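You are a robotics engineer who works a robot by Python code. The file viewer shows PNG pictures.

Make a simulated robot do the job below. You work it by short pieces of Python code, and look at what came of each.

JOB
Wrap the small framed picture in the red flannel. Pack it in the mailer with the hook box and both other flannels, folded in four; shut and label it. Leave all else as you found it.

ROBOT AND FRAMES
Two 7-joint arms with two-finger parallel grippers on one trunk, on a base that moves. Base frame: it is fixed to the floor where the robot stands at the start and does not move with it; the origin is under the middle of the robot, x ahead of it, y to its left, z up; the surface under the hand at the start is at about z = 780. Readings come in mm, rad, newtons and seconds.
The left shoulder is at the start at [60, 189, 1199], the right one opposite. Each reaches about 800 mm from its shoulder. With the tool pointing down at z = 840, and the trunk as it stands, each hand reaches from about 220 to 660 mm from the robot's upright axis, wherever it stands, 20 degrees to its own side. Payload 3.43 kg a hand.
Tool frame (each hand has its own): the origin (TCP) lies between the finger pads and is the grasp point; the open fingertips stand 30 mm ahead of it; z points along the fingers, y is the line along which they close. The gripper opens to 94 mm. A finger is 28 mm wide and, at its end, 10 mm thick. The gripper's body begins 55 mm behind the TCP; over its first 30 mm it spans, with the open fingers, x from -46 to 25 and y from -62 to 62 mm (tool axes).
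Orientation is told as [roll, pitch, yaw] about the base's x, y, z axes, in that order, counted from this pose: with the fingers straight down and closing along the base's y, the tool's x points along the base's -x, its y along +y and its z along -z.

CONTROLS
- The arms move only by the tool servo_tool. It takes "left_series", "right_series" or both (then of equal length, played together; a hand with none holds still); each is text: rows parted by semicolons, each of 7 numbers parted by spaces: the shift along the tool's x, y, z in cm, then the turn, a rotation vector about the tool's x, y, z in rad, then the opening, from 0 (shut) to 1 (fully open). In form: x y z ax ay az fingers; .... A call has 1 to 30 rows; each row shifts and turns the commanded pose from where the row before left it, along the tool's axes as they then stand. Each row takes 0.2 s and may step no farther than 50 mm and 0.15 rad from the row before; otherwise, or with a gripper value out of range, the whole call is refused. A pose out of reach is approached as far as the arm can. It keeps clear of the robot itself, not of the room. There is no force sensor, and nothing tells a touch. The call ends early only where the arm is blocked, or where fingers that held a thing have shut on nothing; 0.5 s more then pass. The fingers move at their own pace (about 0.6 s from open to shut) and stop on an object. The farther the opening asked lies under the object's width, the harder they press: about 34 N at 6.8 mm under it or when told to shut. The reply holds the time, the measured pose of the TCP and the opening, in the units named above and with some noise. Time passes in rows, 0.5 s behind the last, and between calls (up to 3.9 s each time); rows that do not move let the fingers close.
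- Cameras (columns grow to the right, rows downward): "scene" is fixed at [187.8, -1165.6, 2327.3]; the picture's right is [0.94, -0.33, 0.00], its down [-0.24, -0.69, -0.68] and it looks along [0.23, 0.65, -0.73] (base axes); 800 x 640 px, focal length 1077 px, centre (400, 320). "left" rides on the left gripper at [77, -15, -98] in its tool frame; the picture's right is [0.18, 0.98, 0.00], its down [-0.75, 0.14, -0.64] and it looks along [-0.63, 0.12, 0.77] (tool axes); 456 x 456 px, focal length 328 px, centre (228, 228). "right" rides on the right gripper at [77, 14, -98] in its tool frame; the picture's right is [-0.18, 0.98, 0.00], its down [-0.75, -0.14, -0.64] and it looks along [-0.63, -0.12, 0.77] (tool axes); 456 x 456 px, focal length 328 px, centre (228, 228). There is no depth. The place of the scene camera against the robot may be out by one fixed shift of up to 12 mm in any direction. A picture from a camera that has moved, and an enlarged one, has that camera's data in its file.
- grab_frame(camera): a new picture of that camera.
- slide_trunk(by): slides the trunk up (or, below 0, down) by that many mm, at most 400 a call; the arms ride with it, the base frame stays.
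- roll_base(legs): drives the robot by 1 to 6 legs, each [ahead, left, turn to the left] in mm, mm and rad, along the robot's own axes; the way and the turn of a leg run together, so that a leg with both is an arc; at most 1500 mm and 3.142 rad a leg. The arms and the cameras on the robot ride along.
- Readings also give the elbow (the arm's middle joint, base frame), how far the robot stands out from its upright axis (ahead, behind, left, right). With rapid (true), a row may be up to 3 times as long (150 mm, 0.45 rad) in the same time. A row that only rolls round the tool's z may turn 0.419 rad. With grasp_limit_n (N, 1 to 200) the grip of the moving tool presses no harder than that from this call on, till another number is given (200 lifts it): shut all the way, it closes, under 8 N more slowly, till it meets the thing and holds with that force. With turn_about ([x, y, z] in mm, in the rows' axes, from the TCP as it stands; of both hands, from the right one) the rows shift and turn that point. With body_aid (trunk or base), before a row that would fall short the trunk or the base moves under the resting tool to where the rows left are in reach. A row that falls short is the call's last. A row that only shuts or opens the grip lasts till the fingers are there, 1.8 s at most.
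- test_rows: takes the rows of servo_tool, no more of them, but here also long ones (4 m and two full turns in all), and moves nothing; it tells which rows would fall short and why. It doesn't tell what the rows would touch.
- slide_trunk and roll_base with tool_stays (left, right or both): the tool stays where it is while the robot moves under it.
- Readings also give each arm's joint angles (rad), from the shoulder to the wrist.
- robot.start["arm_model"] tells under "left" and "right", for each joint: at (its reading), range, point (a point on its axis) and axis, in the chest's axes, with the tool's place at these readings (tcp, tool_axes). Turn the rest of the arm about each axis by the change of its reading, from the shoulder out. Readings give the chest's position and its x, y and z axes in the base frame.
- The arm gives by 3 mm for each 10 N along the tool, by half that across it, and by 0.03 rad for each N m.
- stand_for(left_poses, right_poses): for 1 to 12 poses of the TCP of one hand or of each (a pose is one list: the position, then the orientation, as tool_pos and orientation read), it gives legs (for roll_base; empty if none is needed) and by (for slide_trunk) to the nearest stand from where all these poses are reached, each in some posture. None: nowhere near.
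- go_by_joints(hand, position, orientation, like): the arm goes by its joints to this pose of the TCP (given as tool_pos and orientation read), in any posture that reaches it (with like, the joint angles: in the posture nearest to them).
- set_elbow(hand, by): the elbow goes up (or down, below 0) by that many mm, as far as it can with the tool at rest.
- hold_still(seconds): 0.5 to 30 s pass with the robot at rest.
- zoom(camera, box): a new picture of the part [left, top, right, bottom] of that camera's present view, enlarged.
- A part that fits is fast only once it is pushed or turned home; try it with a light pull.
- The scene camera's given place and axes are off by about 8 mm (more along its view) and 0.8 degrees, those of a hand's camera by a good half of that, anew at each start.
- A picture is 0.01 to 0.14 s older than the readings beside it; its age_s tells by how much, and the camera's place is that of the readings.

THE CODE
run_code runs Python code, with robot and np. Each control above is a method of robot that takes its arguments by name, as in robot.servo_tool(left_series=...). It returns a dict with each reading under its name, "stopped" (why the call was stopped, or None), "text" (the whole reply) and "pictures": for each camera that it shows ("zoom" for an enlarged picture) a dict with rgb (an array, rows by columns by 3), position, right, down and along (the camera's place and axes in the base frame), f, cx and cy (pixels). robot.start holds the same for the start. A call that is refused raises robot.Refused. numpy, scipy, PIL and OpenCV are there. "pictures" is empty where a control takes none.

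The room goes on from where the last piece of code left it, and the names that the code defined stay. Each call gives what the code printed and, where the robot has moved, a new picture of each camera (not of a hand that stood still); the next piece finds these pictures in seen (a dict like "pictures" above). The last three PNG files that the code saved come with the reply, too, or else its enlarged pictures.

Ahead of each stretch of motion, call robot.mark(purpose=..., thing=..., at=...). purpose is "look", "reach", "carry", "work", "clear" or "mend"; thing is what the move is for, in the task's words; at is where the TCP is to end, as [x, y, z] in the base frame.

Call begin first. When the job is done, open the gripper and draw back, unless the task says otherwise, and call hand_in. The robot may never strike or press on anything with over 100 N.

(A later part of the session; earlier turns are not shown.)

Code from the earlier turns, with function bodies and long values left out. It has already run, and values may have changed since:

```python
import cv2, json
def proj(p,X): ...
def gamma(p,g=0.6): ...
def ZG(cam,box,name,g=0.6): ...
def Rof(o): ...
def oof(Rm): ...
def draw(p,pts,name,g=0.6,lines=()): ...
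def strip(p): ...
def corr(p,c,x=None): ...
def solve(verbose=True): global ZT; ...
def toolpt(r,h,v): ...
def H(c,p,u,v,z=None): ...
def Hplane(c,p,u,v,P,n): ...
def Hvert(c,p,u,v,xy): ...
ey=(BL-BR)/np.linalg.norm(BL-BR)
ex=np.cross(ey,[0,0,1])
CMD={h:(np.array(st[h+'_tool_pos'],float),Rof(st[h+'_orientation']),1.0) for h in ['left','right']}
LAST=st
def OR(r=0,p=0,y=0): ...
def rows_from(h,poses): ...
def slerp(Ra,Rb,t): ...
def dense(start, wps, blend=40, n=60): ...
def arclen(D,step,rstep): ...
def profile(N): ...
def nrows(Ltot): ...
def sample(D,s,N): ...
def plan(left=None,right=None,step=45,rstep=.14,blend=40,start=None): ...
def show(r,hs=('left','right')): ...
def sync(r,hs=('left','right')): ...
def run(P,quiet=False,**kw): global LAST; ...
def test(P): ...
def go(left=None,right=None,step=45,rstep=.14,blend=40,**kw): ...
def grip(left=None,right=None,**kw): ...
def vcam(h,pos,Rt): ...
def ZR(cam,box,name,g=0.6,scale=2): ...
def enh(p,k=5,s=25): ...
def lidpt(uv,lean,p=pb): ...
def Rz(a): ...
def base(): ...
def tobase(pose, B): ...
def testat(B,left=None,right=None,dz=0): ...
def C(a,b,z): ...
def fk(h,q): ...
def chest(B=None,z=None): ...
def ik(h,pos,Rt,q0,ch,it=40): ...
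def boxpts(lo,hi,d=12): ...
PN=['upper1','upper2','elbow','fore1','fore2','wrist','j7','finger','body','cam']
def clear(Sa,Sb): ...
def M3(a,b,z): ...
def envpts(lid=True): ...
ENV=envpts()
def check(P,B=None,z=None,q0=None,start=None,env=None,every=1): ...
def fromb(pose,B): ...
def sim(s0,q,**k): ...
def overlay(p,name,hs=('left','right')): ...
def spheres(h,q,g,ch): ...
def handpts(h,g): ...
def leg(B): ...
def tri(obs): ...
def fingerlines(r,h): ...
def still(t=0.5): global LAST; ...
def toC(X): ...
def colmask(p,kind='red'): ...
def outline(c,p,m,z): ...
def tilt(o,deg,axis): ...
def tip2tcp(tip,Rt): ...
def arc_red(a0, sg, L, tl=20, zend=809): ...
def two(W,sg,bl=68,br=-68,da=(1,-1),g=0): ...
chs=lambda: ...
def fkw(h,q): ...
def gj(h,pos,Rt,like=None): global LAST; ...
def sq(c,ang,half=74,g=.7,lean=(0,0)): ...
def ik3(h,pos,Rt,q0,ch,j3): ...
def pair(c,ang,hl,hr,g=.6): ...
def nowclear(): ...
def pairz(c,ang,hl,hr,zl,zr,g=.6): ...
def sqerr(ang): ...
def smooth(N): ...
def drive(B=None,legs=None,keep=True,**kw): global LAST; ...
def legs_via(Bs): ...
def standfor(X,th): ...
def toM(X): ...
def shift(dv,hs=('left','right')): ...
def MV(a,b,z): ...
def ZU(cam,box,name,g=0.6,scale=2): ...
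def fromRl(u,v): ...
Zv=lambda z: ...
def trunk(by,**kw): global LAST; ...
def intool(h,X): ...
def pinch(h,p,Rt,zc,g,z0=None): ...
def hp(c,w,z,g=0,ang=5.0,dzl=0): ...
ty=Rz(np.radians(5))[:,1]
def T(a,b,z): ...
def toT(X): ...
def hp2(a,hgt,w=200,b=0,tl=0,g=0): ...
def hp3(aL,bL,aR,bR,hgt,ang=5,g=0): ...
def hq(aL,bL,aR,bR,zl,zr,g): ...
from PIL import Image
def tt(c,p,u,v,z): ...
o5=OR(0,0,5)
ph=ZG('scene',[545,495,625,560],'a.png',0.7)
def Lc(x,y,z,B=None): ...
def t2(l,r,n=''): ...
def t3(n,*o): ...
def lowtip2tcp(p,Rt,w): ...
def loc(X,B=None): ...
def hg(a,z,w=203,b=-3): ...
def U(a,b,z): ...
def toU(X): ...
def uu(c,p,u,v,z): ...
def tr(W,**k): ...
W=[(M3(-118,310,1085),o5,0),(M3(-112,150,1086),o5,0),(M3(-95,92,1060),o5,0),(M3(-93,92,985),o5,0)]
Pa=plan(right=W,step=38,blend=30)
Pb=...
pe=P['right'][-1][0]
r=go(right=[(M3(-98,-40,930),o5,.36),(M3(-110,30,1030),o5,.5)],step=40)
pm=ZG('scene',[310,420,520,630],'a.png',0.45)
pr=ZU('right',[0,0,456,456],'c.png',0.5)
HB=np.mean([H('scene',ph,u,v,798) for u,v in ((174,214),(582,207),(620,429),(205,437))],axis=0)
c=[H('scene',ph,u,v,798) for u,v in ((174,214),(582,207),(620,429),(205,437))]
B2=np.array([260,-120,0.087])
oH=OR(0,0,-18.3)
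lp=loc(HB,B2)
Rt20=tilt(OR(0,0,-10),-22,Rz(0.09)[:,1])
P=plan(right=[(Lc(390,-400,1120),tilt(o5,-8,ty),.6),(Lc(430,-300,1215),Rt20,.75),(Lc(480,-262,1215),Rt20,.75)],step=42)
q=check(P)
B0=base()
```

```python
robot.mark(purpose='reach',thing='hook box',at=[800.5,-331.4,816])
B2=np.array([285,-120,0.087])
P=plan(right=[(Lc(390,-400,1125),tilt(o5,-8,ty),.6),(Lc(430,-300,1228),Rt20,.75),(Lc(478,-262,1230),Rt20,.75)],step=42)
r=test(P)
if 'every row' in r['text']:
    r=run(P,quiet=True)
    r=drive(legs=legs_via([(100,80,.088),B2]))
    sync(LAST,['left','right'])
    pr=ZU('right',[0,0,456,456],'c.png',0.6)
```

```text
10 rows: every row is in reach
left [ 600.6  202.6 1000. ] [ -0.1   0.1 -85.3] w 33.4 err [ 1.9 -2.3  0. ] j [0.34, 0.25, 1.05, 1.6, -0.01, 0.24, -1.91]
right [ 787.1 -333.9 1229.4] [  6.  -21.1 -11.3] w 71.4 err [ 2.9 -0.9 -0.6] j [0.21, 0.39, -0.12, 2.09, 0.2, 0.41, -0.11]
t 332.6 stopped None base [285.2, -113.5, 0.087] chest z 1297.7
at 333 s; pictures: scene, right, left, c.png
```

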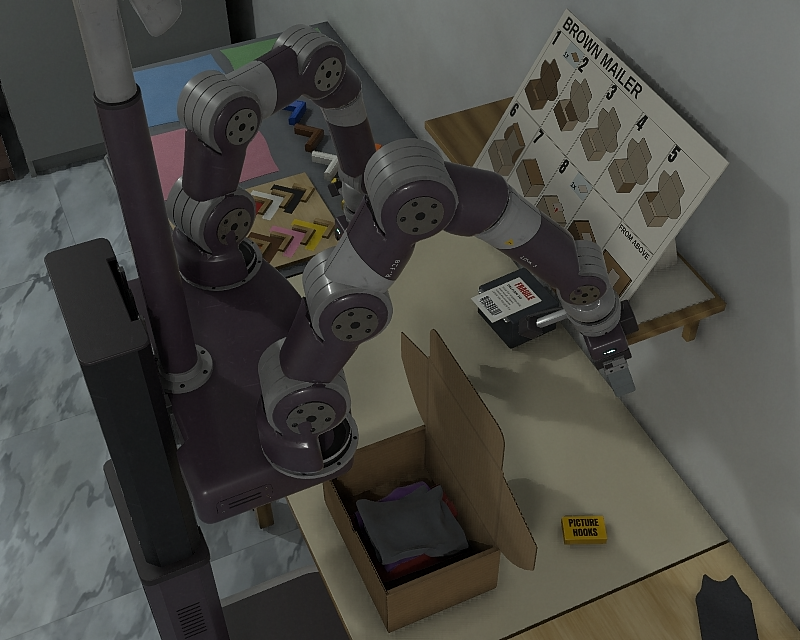

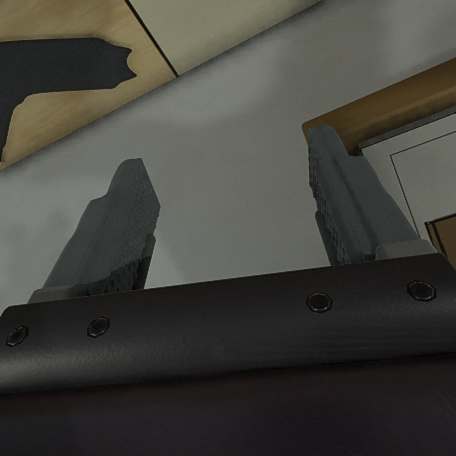

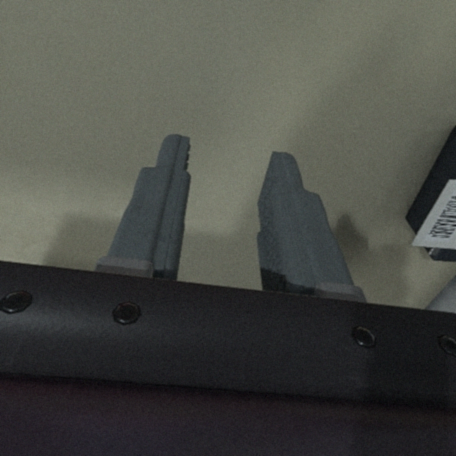

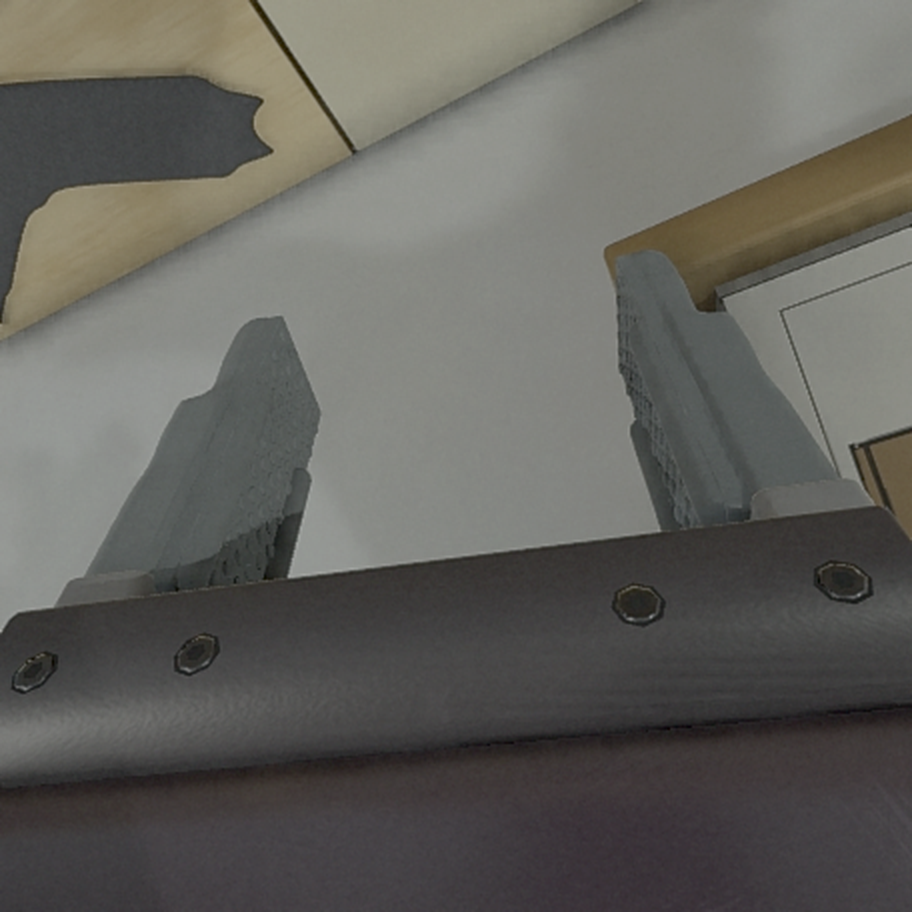

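```python
SCp=seen['scene']
sh=t3('shelf corner',('scene',SCp,(603,346)),('right',pr,(606,250)))
cd=t3('card corner',('scene',SCp,(607,334)),('right',pr,(716,290)))
print([H('scene',SCp,u,v,sh[2]).round() for u,v in ((426,122),(724,302))])
print(ENV.shape,ENV[:2])
P=plan(right=[(np.array([790,-336,1100.]),oH,.75),(np.array([800.5,-331.4,885]),oH,.75)],step=45)
check(P); test(P)
```

```text
shelf corner [ 793.2 -292.8 1201.8] [6.2, 6.2]
card corner [ 812.1 -272.2 1202.8] [3.3, 3.3]
[array([ 750.,  301., 1202.]), array([1007., -268., 1202.])]
(4586, 5) [[ 433.6 -393.9  782.     0.     0. ]
 [ 433.6 -393.9  793.6    0.     0. ]]
9 rows {'arms': (278, 8, 'upper1', 'upper1'), 'envright': (80, 4, 'cam', 'lid'), 'lowright': (940, 8, 'body')}
9 rows: every row is in reach
at 333 s; pictures: scene
```

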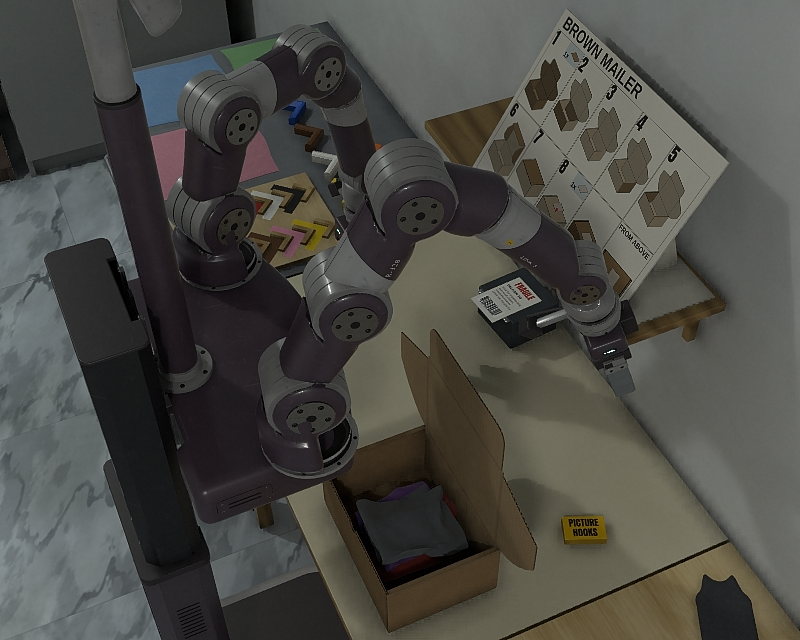

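```python
pz_=ZG('scene',[570,310,660,410],'a.png',0.6)
pr2=ZU('right',[270,90,390,210],'c.png',0.6)
w=LAST['right_gripper_width']/2
print([toolpt(LAST,'right',[x,y,30]).round(1) for x in (-14,14) for y in (w,w+10)])
ENV0=ENV.copy()
S0=np.array([793,-293,0.]); sx=ex; sy=ey
pts=[S0+a*sx+b*sy+Zv(z) for a in np.arange(0,216,12) for b in np.arange(0,600,12) for z in (1202,1178) if a<25 or b<25 or z<1190]
pts+=[S0+(18+0.35*h)*sx+b*sy+Zv(1202+h) for h in np.arange(0,320,15) for b in np.arange(18,420,15)]
SHELF=np.array([(*p,0,2) for p in pts]); ENV=np.vstack([ENV0,SHELF]); print(ENV.shape)
print(LAST['text'][:600])
```

```text
[array([ 816.7, -300.4, 1210.1]), array([ 818.3, -290.6, 1211.1]), array([ 791.1, -295.3, 1200. ]), array([ 792.7, -285.5, 1201. ])]
(6275, 5)
time: 332.6
left_tool_pos: [600.6, 202.6, 1000.0]
left_orientation: [-0.002, 0.002, -1.489]
left_gripper_width: 33.4
left_joint angles: [0.337, 0.25, 1.051, 1.604, -0.007, 0.236, -1.908]
left_elbow: [510.8, 161.9, 1461.0]
right_tool_pos: [787.1, -333.9, 1229.4]
right_orientation: [0.105, -0.369, -0.197]
right_gripper_width: 71.4
right_joint angles: [0.213, 0.393, -0.122, 2.093, 0.199, 0.412, -0.113]
right_elbow: [496.0, -314.0, 1588.9]
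trunk travel left (down, up): [-870.0, 120.0]
robot x, y, heading: [285.2, -113.5, 0.087]
stands out: [520.0, 260.0, 390.0, 310.0]
chest position: [285.7, -114.
at 333 s; pictures: a.png, c.png
```

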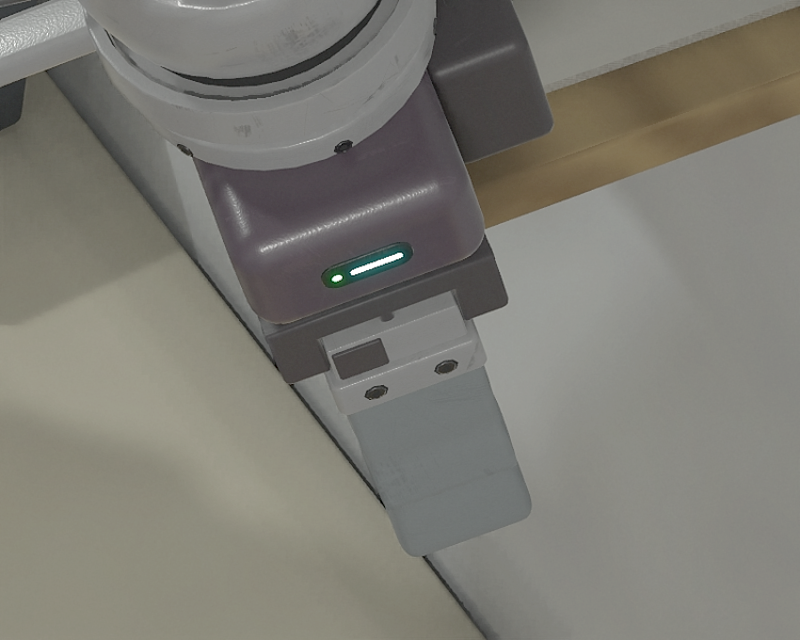

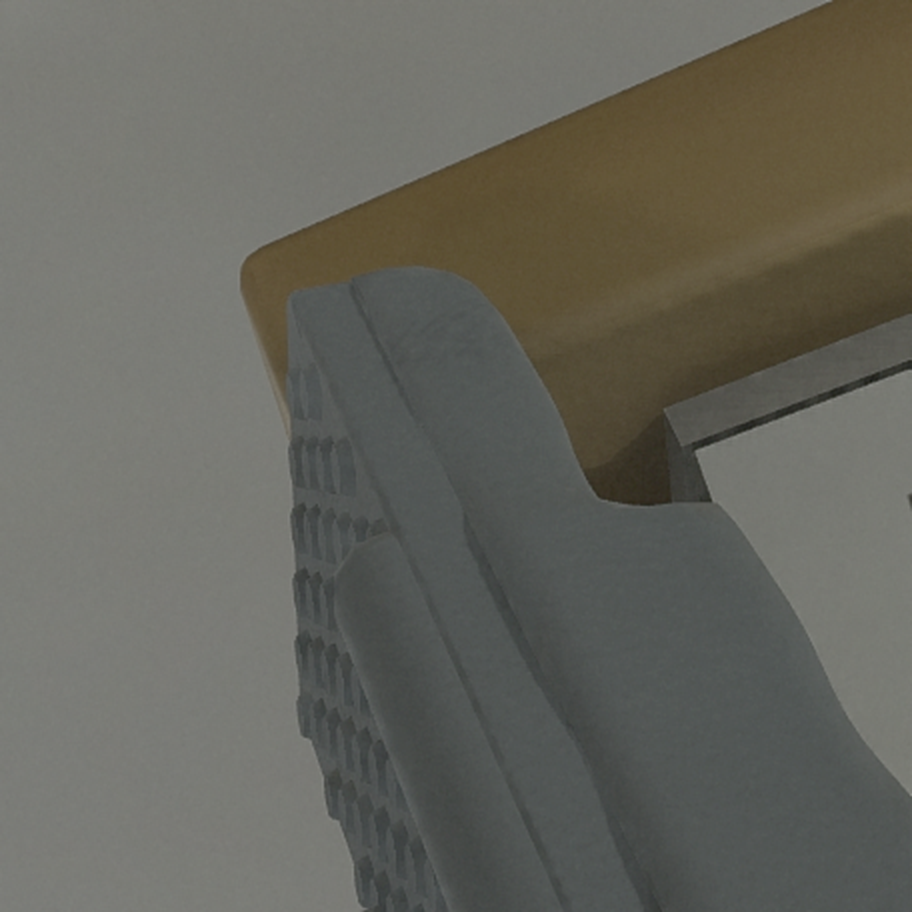

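```python
t3('shelf bottom corner',('scene',SCp,(605,352.5)),('right',pr2,(240,266)))
t3('card corner',('scene',SCp,(606,334)),('right',pr2,(690,447)))
t3('table back corner',('scene',SCp,(728,541)),('right',pr,(354,152)))
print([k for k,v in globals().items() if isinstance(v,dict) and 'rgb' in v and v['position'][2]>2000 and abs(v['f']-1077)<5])
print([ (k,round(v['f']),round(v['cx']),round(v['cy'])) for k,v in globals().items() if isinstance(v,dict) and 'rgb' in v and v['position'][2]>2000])
```

```text
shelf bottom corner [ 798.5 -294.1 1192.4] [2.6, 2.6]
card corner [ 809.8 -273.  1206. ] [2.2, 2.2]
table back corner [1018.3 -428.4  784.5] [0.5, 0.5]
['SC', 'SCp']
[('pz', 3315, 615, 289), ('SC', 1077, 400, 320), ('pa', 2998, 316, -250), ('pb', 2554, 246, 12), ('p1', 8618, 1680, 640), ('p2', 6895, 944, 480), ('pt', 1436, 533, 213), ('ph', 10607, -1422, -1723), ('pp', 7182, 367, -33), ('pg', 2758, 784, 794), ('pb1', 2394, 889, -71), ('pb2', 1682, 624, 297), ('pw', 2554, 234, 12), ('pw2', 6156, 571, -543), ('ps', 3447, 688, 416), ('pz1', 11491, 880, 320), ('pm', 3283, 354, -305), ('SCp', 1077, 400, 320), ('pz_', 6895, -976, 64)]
at 333 s; pictures: none, as the robot has not moved
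```

```python
def check2(P,h='right',q0=None,B=None,z=None):
    ch=chest(B,z); q=np.array(LAST[h+'_joint angles'] if q0 is None else q0); out=[]
    for p,Rt,g in P[h]:
        q,e=ik(h,p,Rt,q,ch); S=spheres(h,q,g,ch); d1,a1,_=clear(S,ENV0); d2,a2,_=clear(S,SHELF)
        out.append(f"{round(d1)}{PN[a1][:4]}/{round(d2)}{PN[a2][:4]}"+(f"!{e:.0f}" if e>2 else ''))
    print(' '.join(out)); print(q.round(2)); return q
Rm1=tilt(oH,-12,[0,1,0])
W=[(np.array([772,-385,1222.]),Rt20,.75),(np.array([775,-420,1150.]),Rm1,.75),(np.array([785,-415,980.]),tilt(oH,-5,[0,1,0]),.75),(np.array([795,-365,900.]),oH,.75),(np.array([800.5,-331.4,862]),oH,.75),(np.array([800.5,-331.4,816]),oH,.75)]
P=plan(right=W,step=40,blend=25); check2(P); test(P)
```

```text
130cam/14fing 116cam/49fing 97cam/64fing 80cam/77fing 57cam/79fing 47cam/82body 52cam/80wris 56cam/72wris 63cam/57wris 72cam/48fore 81cam/28fore 86cam/13fore 84fore/17fore 70elbo/21fore
[ 0.2  1.6 -0.   1.2  0.   0.3  0.2]
14 rows: every row is in reach
at 333 s; pictures: scene
```

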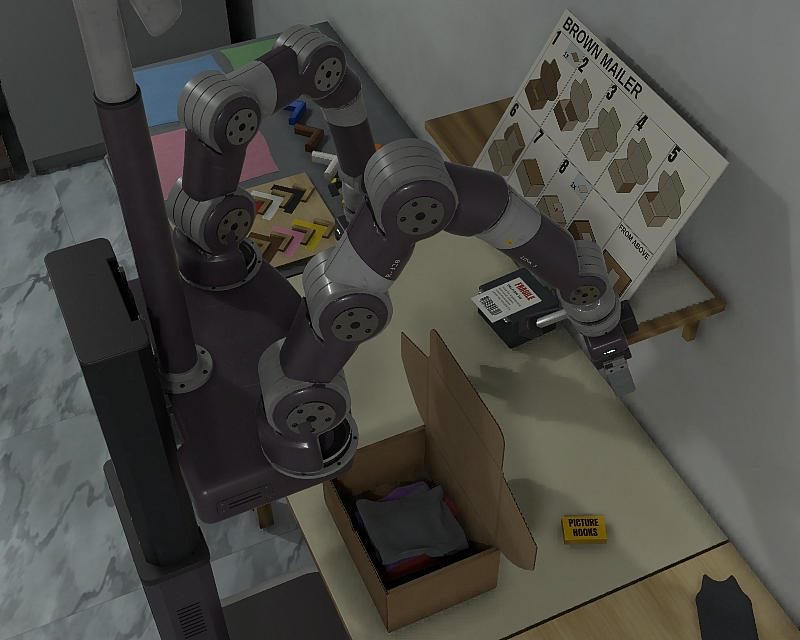

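```python
hy=oH@[0,1,0]; hx=oH@[-1,0,0]
for tl in (-5,-7):
    RH=tilt(oH,tl,hy); gp=np.array([800.5,-331.4,0])-4*hx
    W=[(np.array([772,-385,1222.]),Rt20,.75),(np.array([778,-420,1150.]),Rm1,.75),(np.array([790,-412,980.]),RH,.75),(tip2tcp(gp-35*hy+Zv(845),RH),RH,.75),(tip2tcp(gp+Zv(815),RH),RH,.75),(tip2tcp(gp+Zv(787),RH),RH,.75)]
    P=plan(right=W,step=40,blend=20); check2(P); test(P)
```

```text
130cam/14fing 117cam/49fing 98cam/63fing 82cam/76fing 60cam/77fing 51cam/78body 55cam/73wris 60cam/64wris 61cam/54wris 60cam/54fore 60cam/43fore 67cam/26fore 73cam/21fore 73cam/24fore
[ 0.2  1.5  0.   1.3 -0.1  0.2  0.4]
14 rows: every row is in reach
130cam/14fing 116cam/49fing 98cam/63fing 82cam/76fing 58cam/77fing 49cam/78body 53cam/73wris 57cam/64wris 58cam/53wris 56cam/54fore 56cam/45fore 63cam/28fore 69cam/24fore 69cam/26fore
[ 0.1  1.5  0.1  1.3 -0.3  0.1  0.5]
14 rows: every row is in reach
at 333 s; pictures: scene
```

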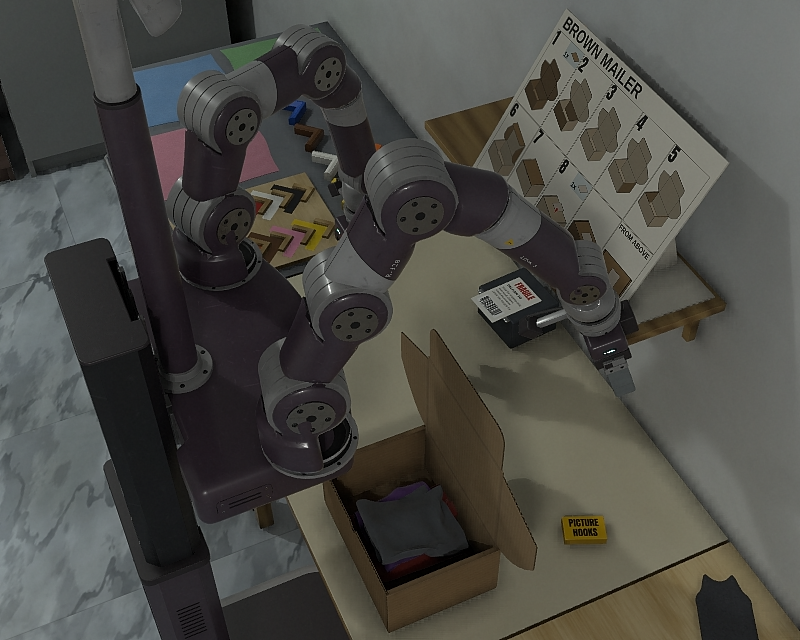

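```python
RH=tilt(oH,-4,hy)
W=[(np.array([772,-385,1222.]),Rt20,.75),(np.array([778,-420,1150.]),Rm1,.75),(np.array([790,-412,980.]),RH,.75),(tip2tcp(gp-35*hy+Zv(850),RH),RH,.75)]
P=plan(right=W,step=40,blend=20); check2(P)
r=run(P)
pz_=ZG('scene',[470,230,690,560],'a.png',0.6)
pr=ZU('right',[0,0,456,456],'c.png',0.6)
S=spheres('right',np.array(LAST['right_joint angles']),.75,chest()); print(clear(S,SHELF),clear(S,ENV0))
```

```text
130cam/14fing 116cam/49fing 98cam/63fing 82cam/76fing 60cam/77fing 51cam/78body 57cam/74wris 62cam/65wris 62cam/53wris 62cam/52fore 61cam/44fore 61cam/40fore
[ 0.2  1.3  0.1  1.5 -0.1  0.2  0.2]
right [ 782.9 -362.9  879.7] [  0.1  -3.8 -18.3] w 71.4 err [-0.8 -0.2 -0.2] j [0.24, 1.27, 0.12, 1.52, -0.05, 0.17, 0.22]
t 335.6 stopped None base [285.2, -113.4, 0.087] chest z 1297.9
(np.float64(40.25126269977457), 4, 2) (np.float64(57.13411001383917), 9, 1)
at 336 s; pictures: scene, right, a.png, c.png
```

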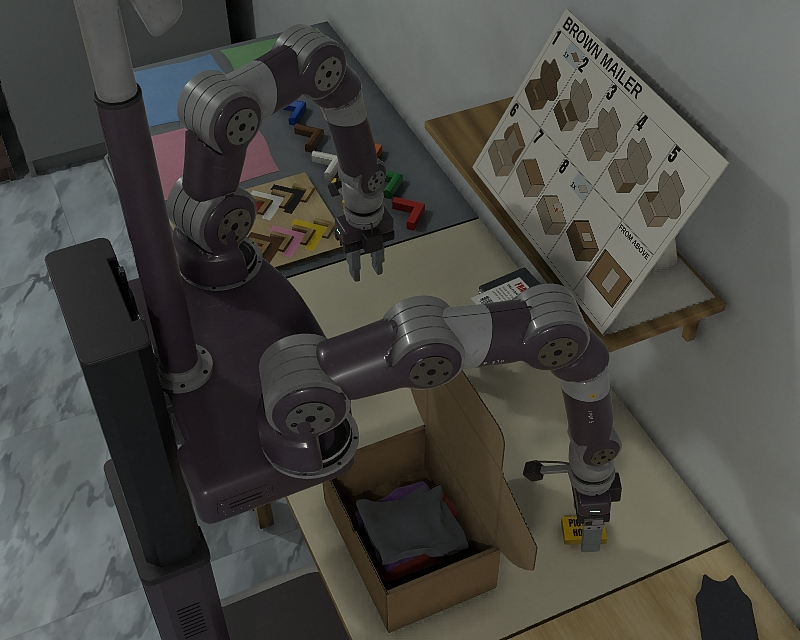

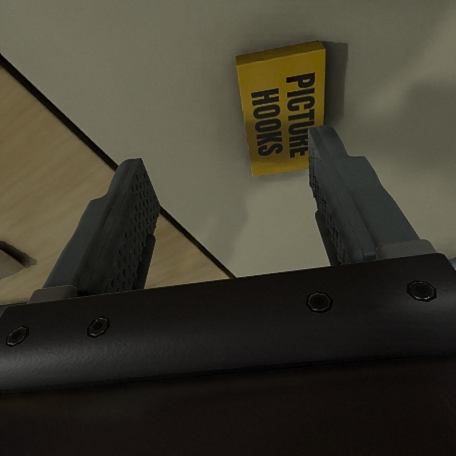

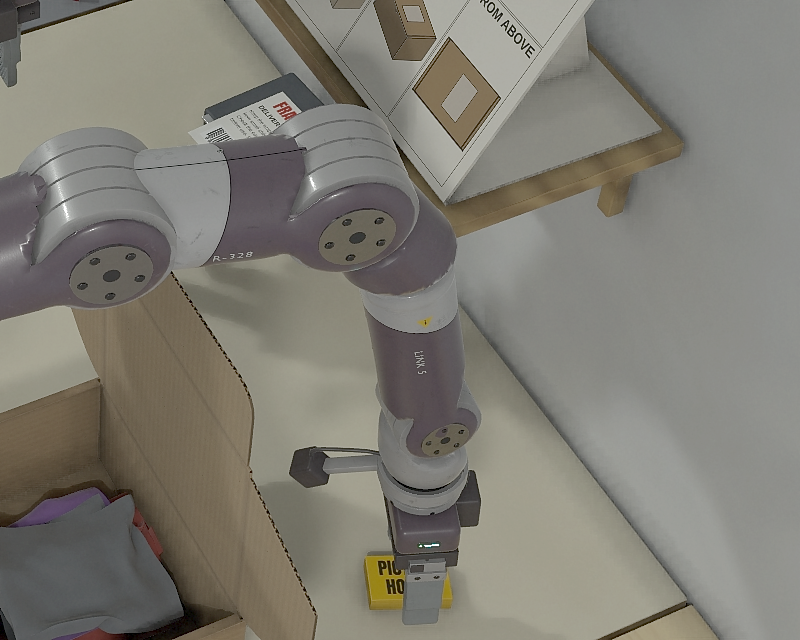

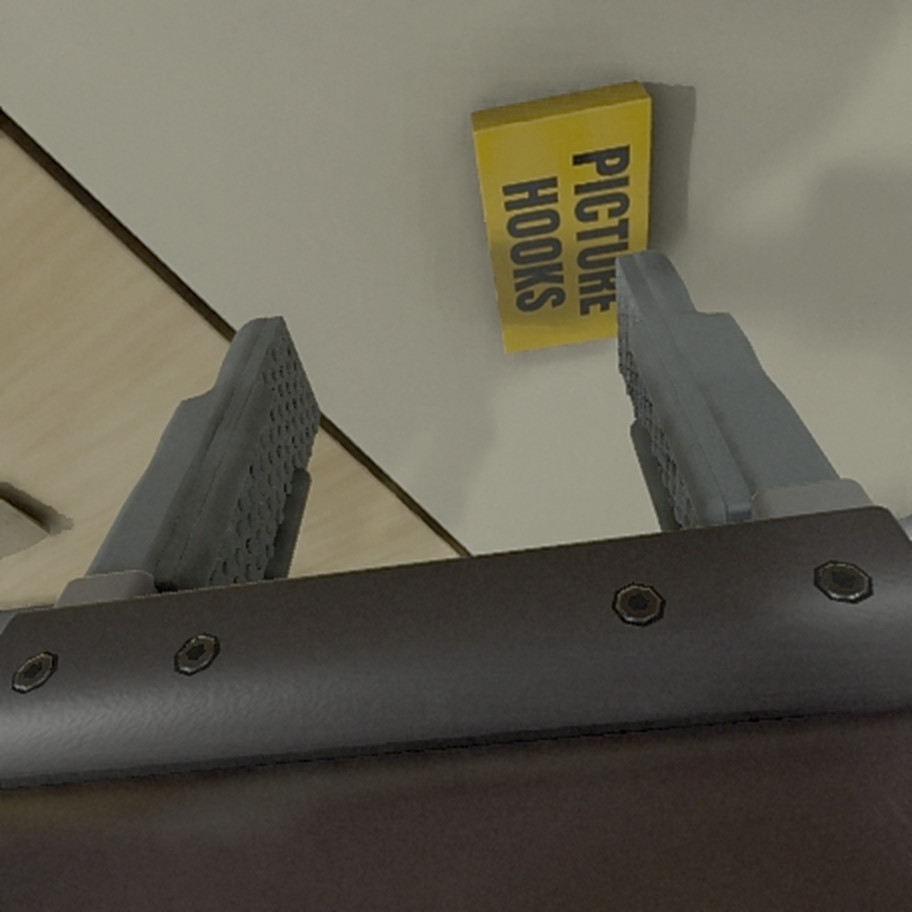

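```python
pz_=ZG('scene',[520,270,660,420],'a.png',0.6)
im=np.array(Image.open('a.png')).copy(); cp=corr(pz_,'scene')
for s in S:
    if s[3]>0 and s[4] in (2,3,4):
        u,v=proj(cp,s[:3])[:2]; d=(s[:3]-np.array(cp['position']))@np.array(cp['along'])
        cv2.circle(im,(int(u),int(v)),int(s[3]*cp['f']/d),(0,255,0),1)
for X in ((793,-293,1202),(793,-293,1178)):
    u,v=proj(cp,np.array(X,float))[:2]; cv2.circle(im,(int(u),int(v)),4,(255,0,0),-1)
Image.fromarray(im).save('a.png')
cs=[H('right',pr,u,v,798) for u,v in ((475,131),(652,96),(506,352))]; print(np.round(cs,1)); HB2=(cs[1]+cs[2])/2; print(HB2,np.degrees(np.arctan2(*(cs[2]-cs[0])[[1,0]])))
gp=HB2*[1,1,0]-6*hx
P=plan(right=[(tip2tcp(gp-4*hy+Zv(812),RH),RH,.75),(tip2tcp(gp-3*hy+Zv(787),RH),RH,.75)],step=25,blend=10); q=check2(P)
ch=chest(); print((fk('right',q)[0]@ch[0].T+ch[1]).round())
```

```text
[[ 761.8 -344.1  798. ]
 [ 775.6 -302.8  798. ]
 [ 825.7 -366.4  798. ]]
[ 800.7 -334.6  798. ] -19.261805918035524
64cam/34fore 69cam/27fore 72cam/26fore 72cam/27fore
[ 0.2  1.5  0.1  1.3 -0.1  0.2  0.3]
[[ 359. -294. 1198.]
 [ 359. -294. 1299.]
 [ 516. -308. 1310.]
 [ 674. -321. 1273.]
 [ 730. -326. 1199.]
 [ 778. -330. 1021.]
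 [ 783. -332.  952.]]
at 336 s; pictures: a.png
```

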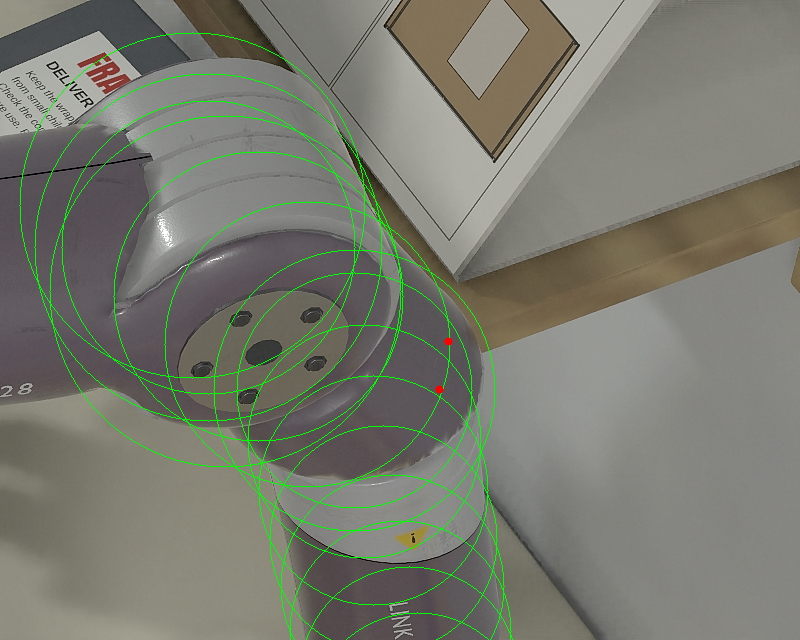

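```python
gp=np.array([800.6,-333.5,0])-5*hx
P=plan(right=[(tip2tcp(gp+Zv(812),RH),RH,.72),(tip2tcp(gp+Zv(788),RH),RH,.72)],step=22,blend=8); check2(P)
r=run(P,quiet=True); print(r['right_tool_pos'],CMD['right'][0])
r=grip(right=0,grasp_limit_n=15)
pr=ZU('right',[0,0,456,456],'c.png',0.6)
```

```text
64cam/36fore 68cam/27fore 73cam/21fore 74cam/24fore 74cam/25fore
[ 0.2  1.5  0.1  1.3 -0.1  0.2  0.3]
[793.1, -330.7, 818.2] [ 793.9 -331.3  817.9]
right [ 793.2 -330.5  817.8] [ -0.1  -3.8 -18.2] w 44.2 err [-0.7  0.8 -0.1] j [0.16, 1.48, 0.1, 1.3, -0.1, 0.19, 0.35]
t 338.7 stopped None base [285.2, -113.4, 0.087] chest z 1297.9
at 339 s; pictures: scene, right, c.png
```

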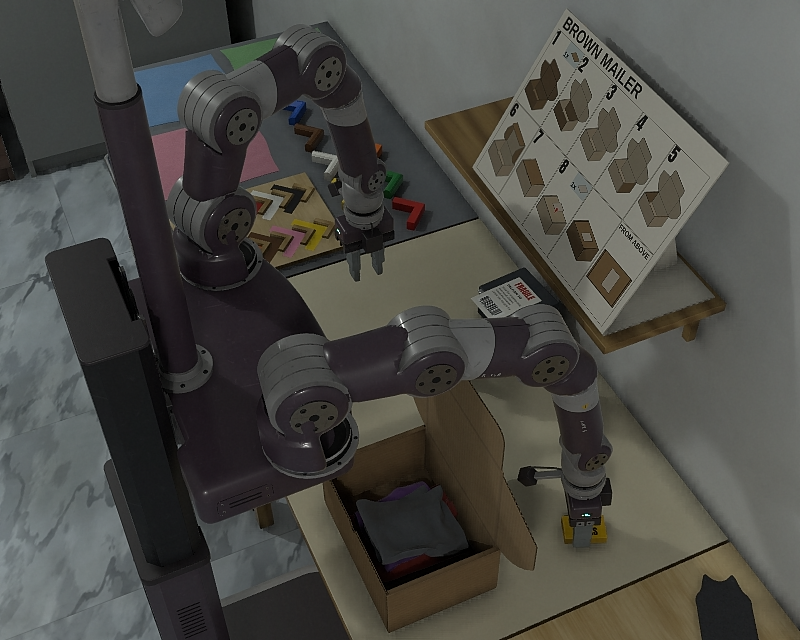

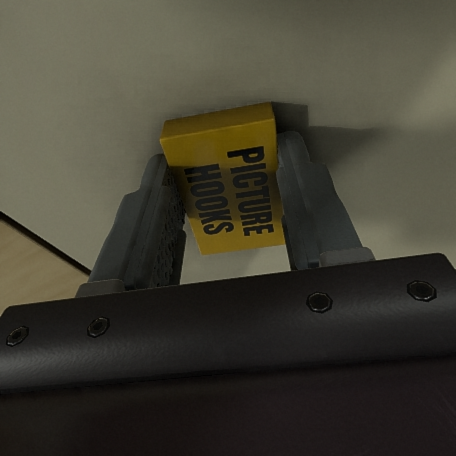

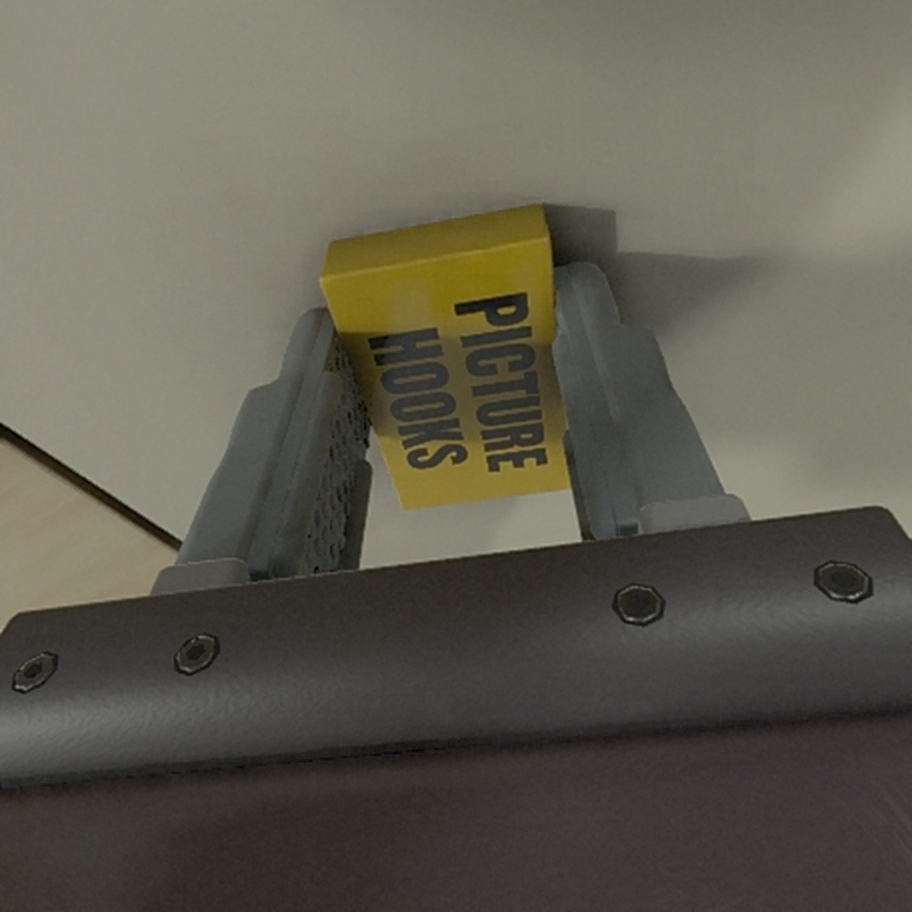

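```python
pc1=ZG('scene',[470,110,660,330],'a.png',0.8)
pc2=ZG('scene',[570,215,660,315],'b.png',0.8)
Rm1=tilt(oH,-12,[0,1,0])
W=[(CMD['right'][0]+[-3,-10,35],RH,0),(np.array([785,-400,920.]),RH,0),(np.array([780,-445,1060.]),tilt(oH,-8,[0,1,0]),0),(np.array([750,-462,1165.]),Rm1,0)]
P=plan(right=W,step=42,blend=25); q=check2(P); test(P)
B0=base(); Bm=np.array([125,-150,.087]); B3=np.array([95,-288,.087])
for Ba,Bb in ((B0,Bm),(Bm,B3)):
  for t in np.linspace(0,1,7):
    ch=chest(Ba+(Bb-Ba)*t); print([round(clear(spheres(h,qq,.5,ch),ENV)[0]) for h,qq in (('left',np.array(LAST['left_joint angles'])),('right',q))],end=' ')
```

```text
72cam/25fore 67cam/35fore 62cam/55fore 58cam/65wris 54cam/72wris 56cam/87wris 58cam/104body 58cam/113body 73cam/121body 90cam/128body 99cam/133body
[ 0.5  0.5 -0.   1.9  0.2  0.5 -0.3]
11 rows: every row is in reach
[107, 99] [135, 94] [162, 91] [167, 77] [170, 66] [177, 64] [188, 72] [188, 72] [175, 83] [163, 92] [150, 106] [141, 122] [135, 141] [133, 161]
at 339 s; pictures: scene, a.png, b.png
```

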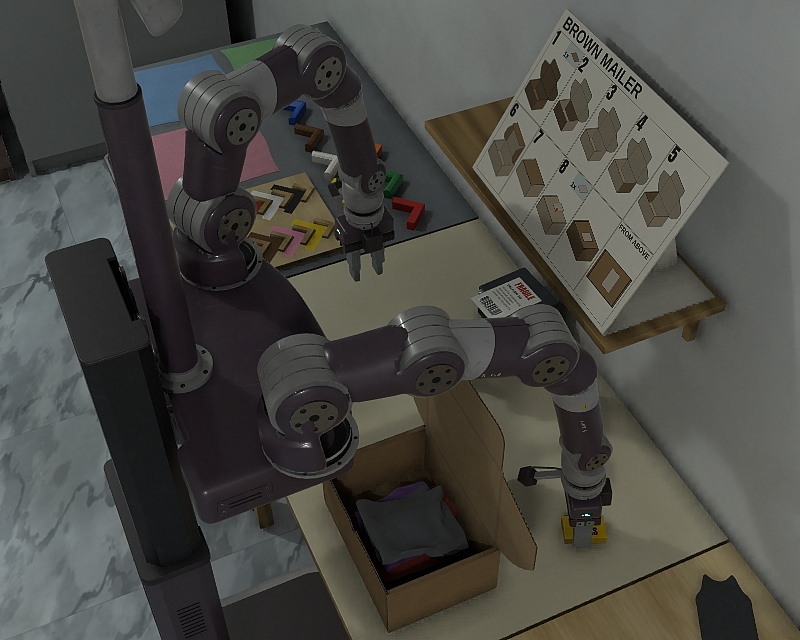

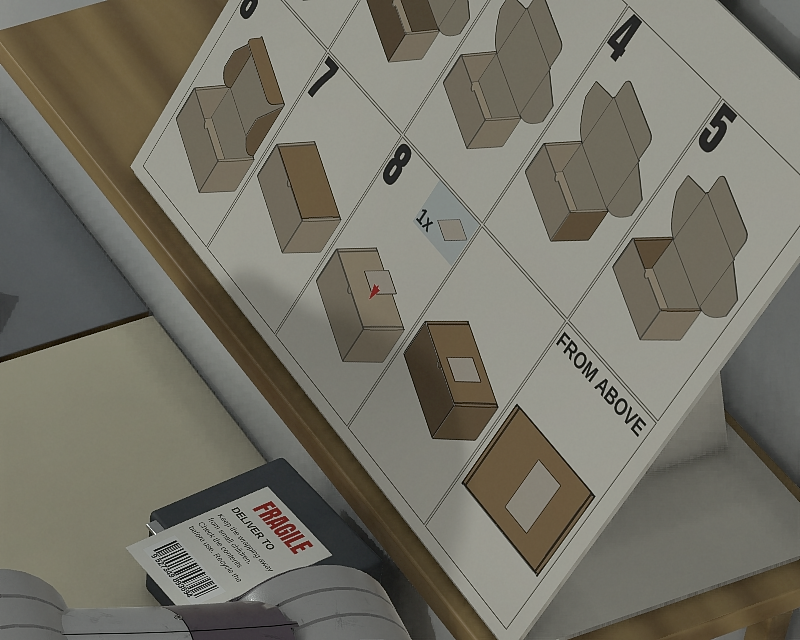

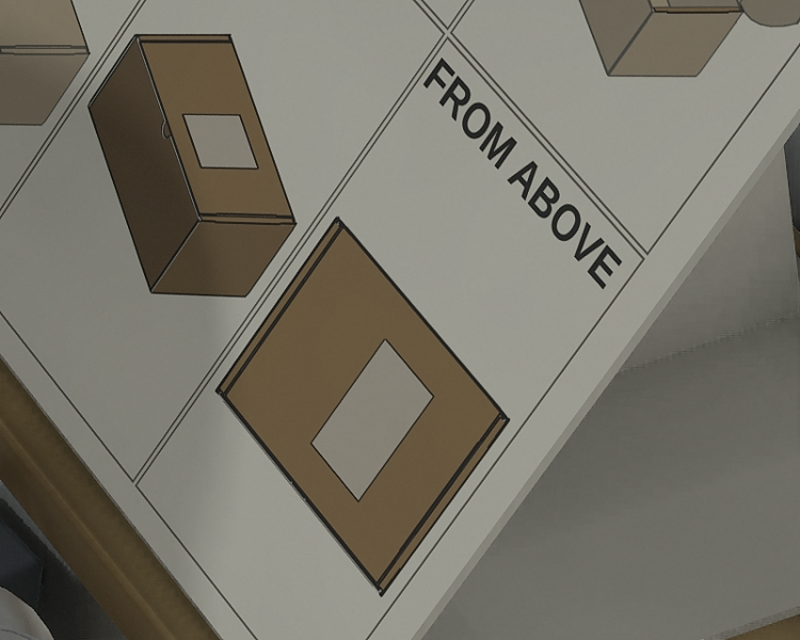

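```python
Hm=cv2.getPerspectiveTransform(np.float32([(338,217),(509,419),(381,595),(216,391)]),np.float32([(0,133),(0,-133),(-188,-133),(-188,133)]))
lab=cv2.perspectiveTransform(np.float32([[(385,339),(433,396),(359,501),(311,444)]]),Hm)[0]; print(lab,lab.mean(0))
robot.mark(purpose='carry',thing='hook box into the mailer',at=M3(-85,5,870).tolist())
r=run(P)
if 40<r['right_gripper_width']<48:
    r=drive(legs=legs_via([Bm,B3])); sync(LAST,['left','right'])
    CMD['right']=(CMD['right'][0],CMD['right'][1],0)
    pm=ZG('scene',[300,310,560,630],'a.png',0.5)
```

```text
[[ -38.4   18. ]
 [ -38.2  -56.7]
 [-149.7  -58. ]
 [-150.7   17.4]] [-94.2 -19.8]
right [ 749.7 -462.3 1164.7] [  3.6 -11.1 -18.6] w 44.2 err [-0.3 -0.3 -0.3] j [0.53, 0.49, 0.05, 1.92, 0.18, 0.5, -0.27]
t 341.4 stopped None base [285.2, -113.4, 0.087] chest z 1297.8
left [ 412.8   25.9 1000.4] [ -0.1   0.1 -85.3] w 33.4 err [1.7 2.1 0.4] j [0.34, 0.25, 1.05, 1.6, -0.01, 0.24, -1.91]
right [ 561.7 -639.2 1164.4] [  4.  -11.3 -18.7] w 44.2 err [ 1.2  1.6 -0.6] j [0.54, 0.49, 0.05, 1.92, 0.2, 0.49, -0.3]
t 344.3 stopped None base [95.7, -292.2, 0.087] chest z 1297.9
at 344 s; pictures: scene, right, left, a.png
```

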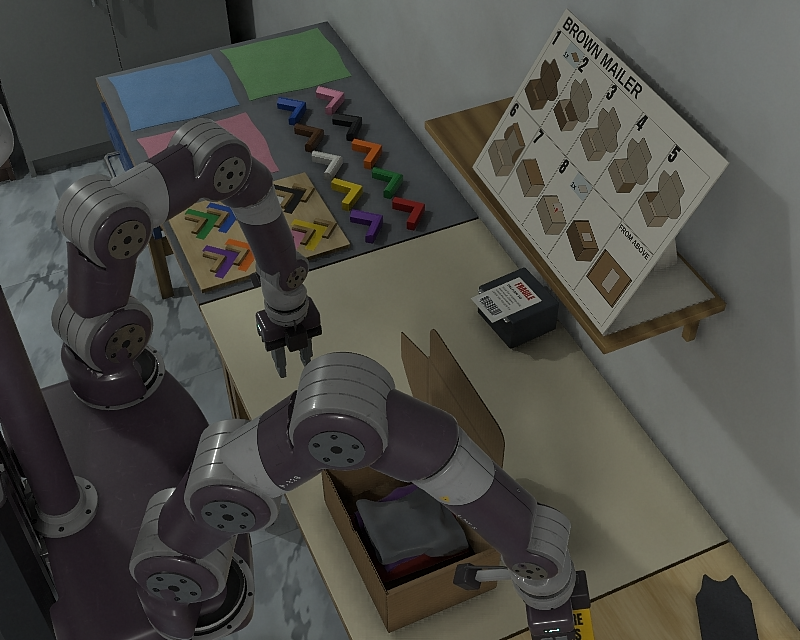

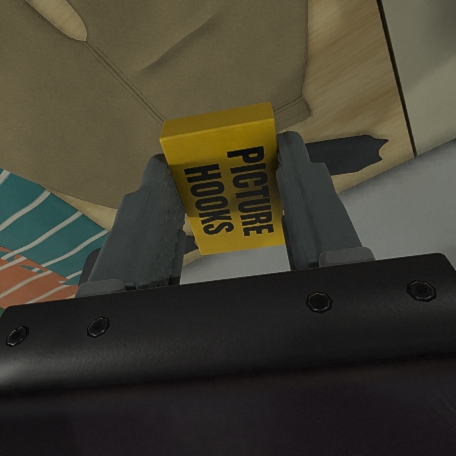

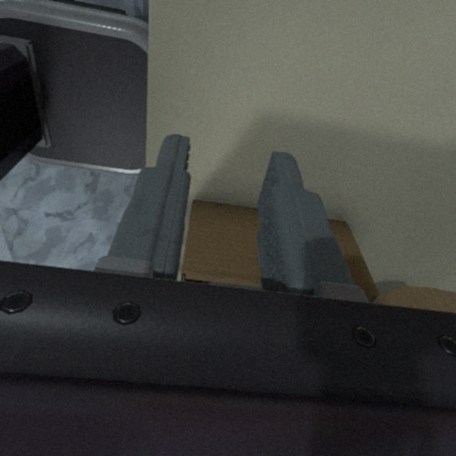

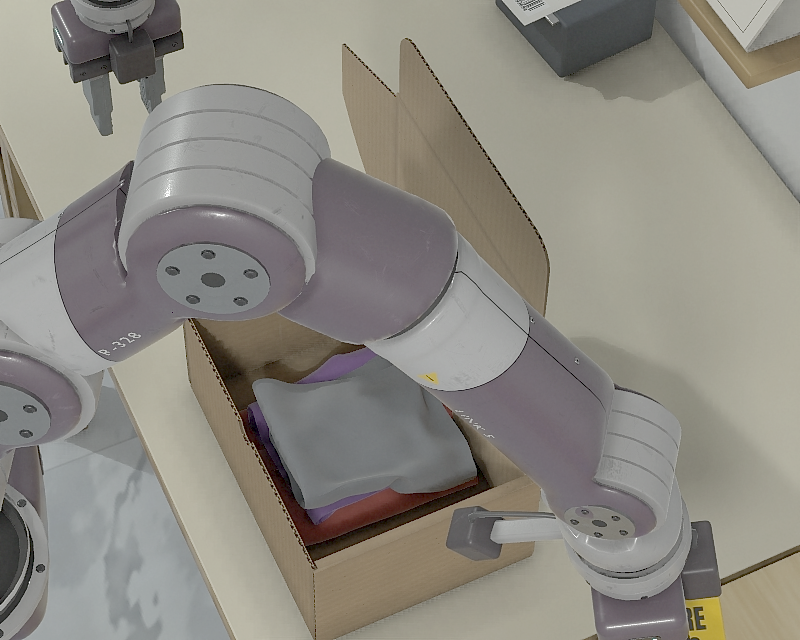

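```python
RP=tilt(o5,-4,ty)
W=[(M3(-115,-200,1090),RP,0),(M3(-100,-20,985),RP,0),(M3(-96,2,920),RP,0)]
Pa=plan(right=W,step=42,blend=30)
Pb=plan(right=[(M3(-96,2,866),RP,0)],step=18,start={'right':Pa['right'][-1]})
P={'right':Pa['right']+Pb['right']}
check(P); r=test(P)
if 'every row' in r['text']:
    r=run(P)
    pr=ZU('right',[0,0,456,456],'c.png',0.55)
    pm=ZG('scene',[310,420,520,630],'a.png',0.45)
```

```text
18 rows {'arms': (180, 12, 'elbow', 'elbow'), 'envright': (49, 17, 'cam', 'wall'), 'lowright': (919, 17, 'body')}
18 rows: every row is in reach
right [ 513.4 -249.8  866.1] [-0.2 -4.   5. ] w 44.2 err [0.  1.6 0.1] j [-0.51, 1.19, 0.34, 1.42, -0.27, 0.14, 0.78]
t 348.9 stopped None base [95.8, -292.0, 0.089] chest z 1297.9
at 349 s; pictures: scene, right, c.png, a.png
```

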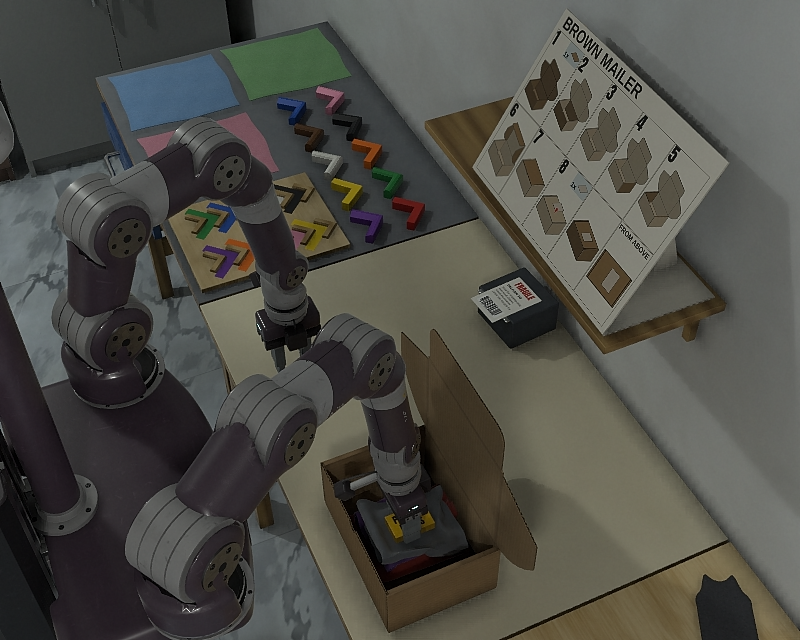

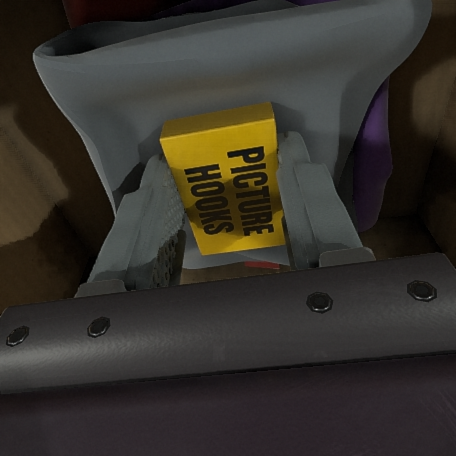

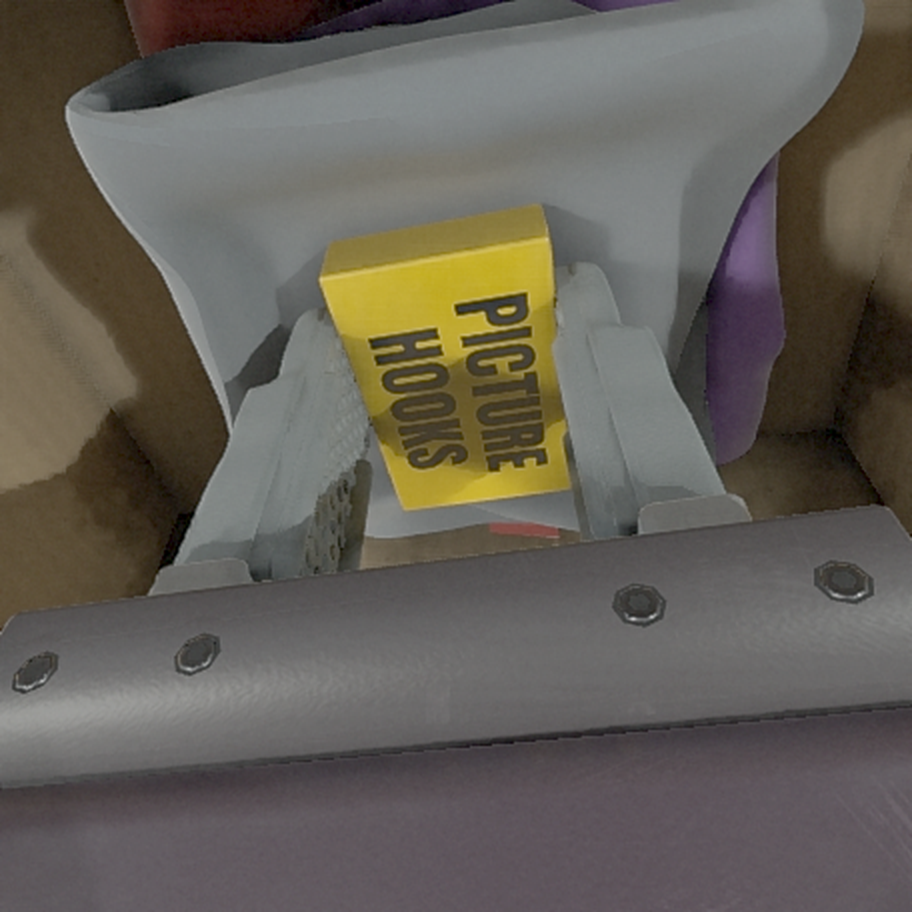

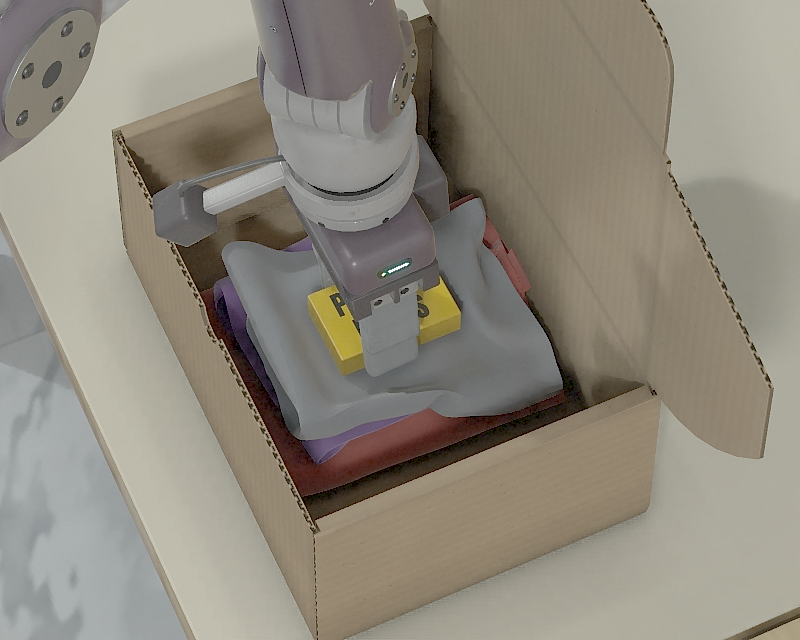

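```python
pL_=ZG('scene',[385,315,555,585],'a.png',0.5)
def onlid(p,u,v,a=0): return toM(Hplane('scene',p,u,v,M3(a,0,900),ex)).round()
for n,(u,v) in dict(top_inner=(668,162),top_outer=(773,388),outer_bottom=(763,457),curve=(700,437),curve2=(675,417),hinge_r=(657,395),hinge_l=(431,17)).items(): print(n,onlid(pm,u,v))
plc=ZU('left',[0,0,456,456],'b.png',0.6)
```

```text
top_inner [  -0. -119. 1079.]
top_outer [  -0. -225. 1039.]
outer_bottom [   0. -225.  980.]
curve [   0. -173.  919.]
curve2 [  -0. -150.  902.]
hinge_r [  -0. -132.  896.]
hinge_l [ -0. 133. 897.]
at 349 s; pictures: a.png, b.png
```

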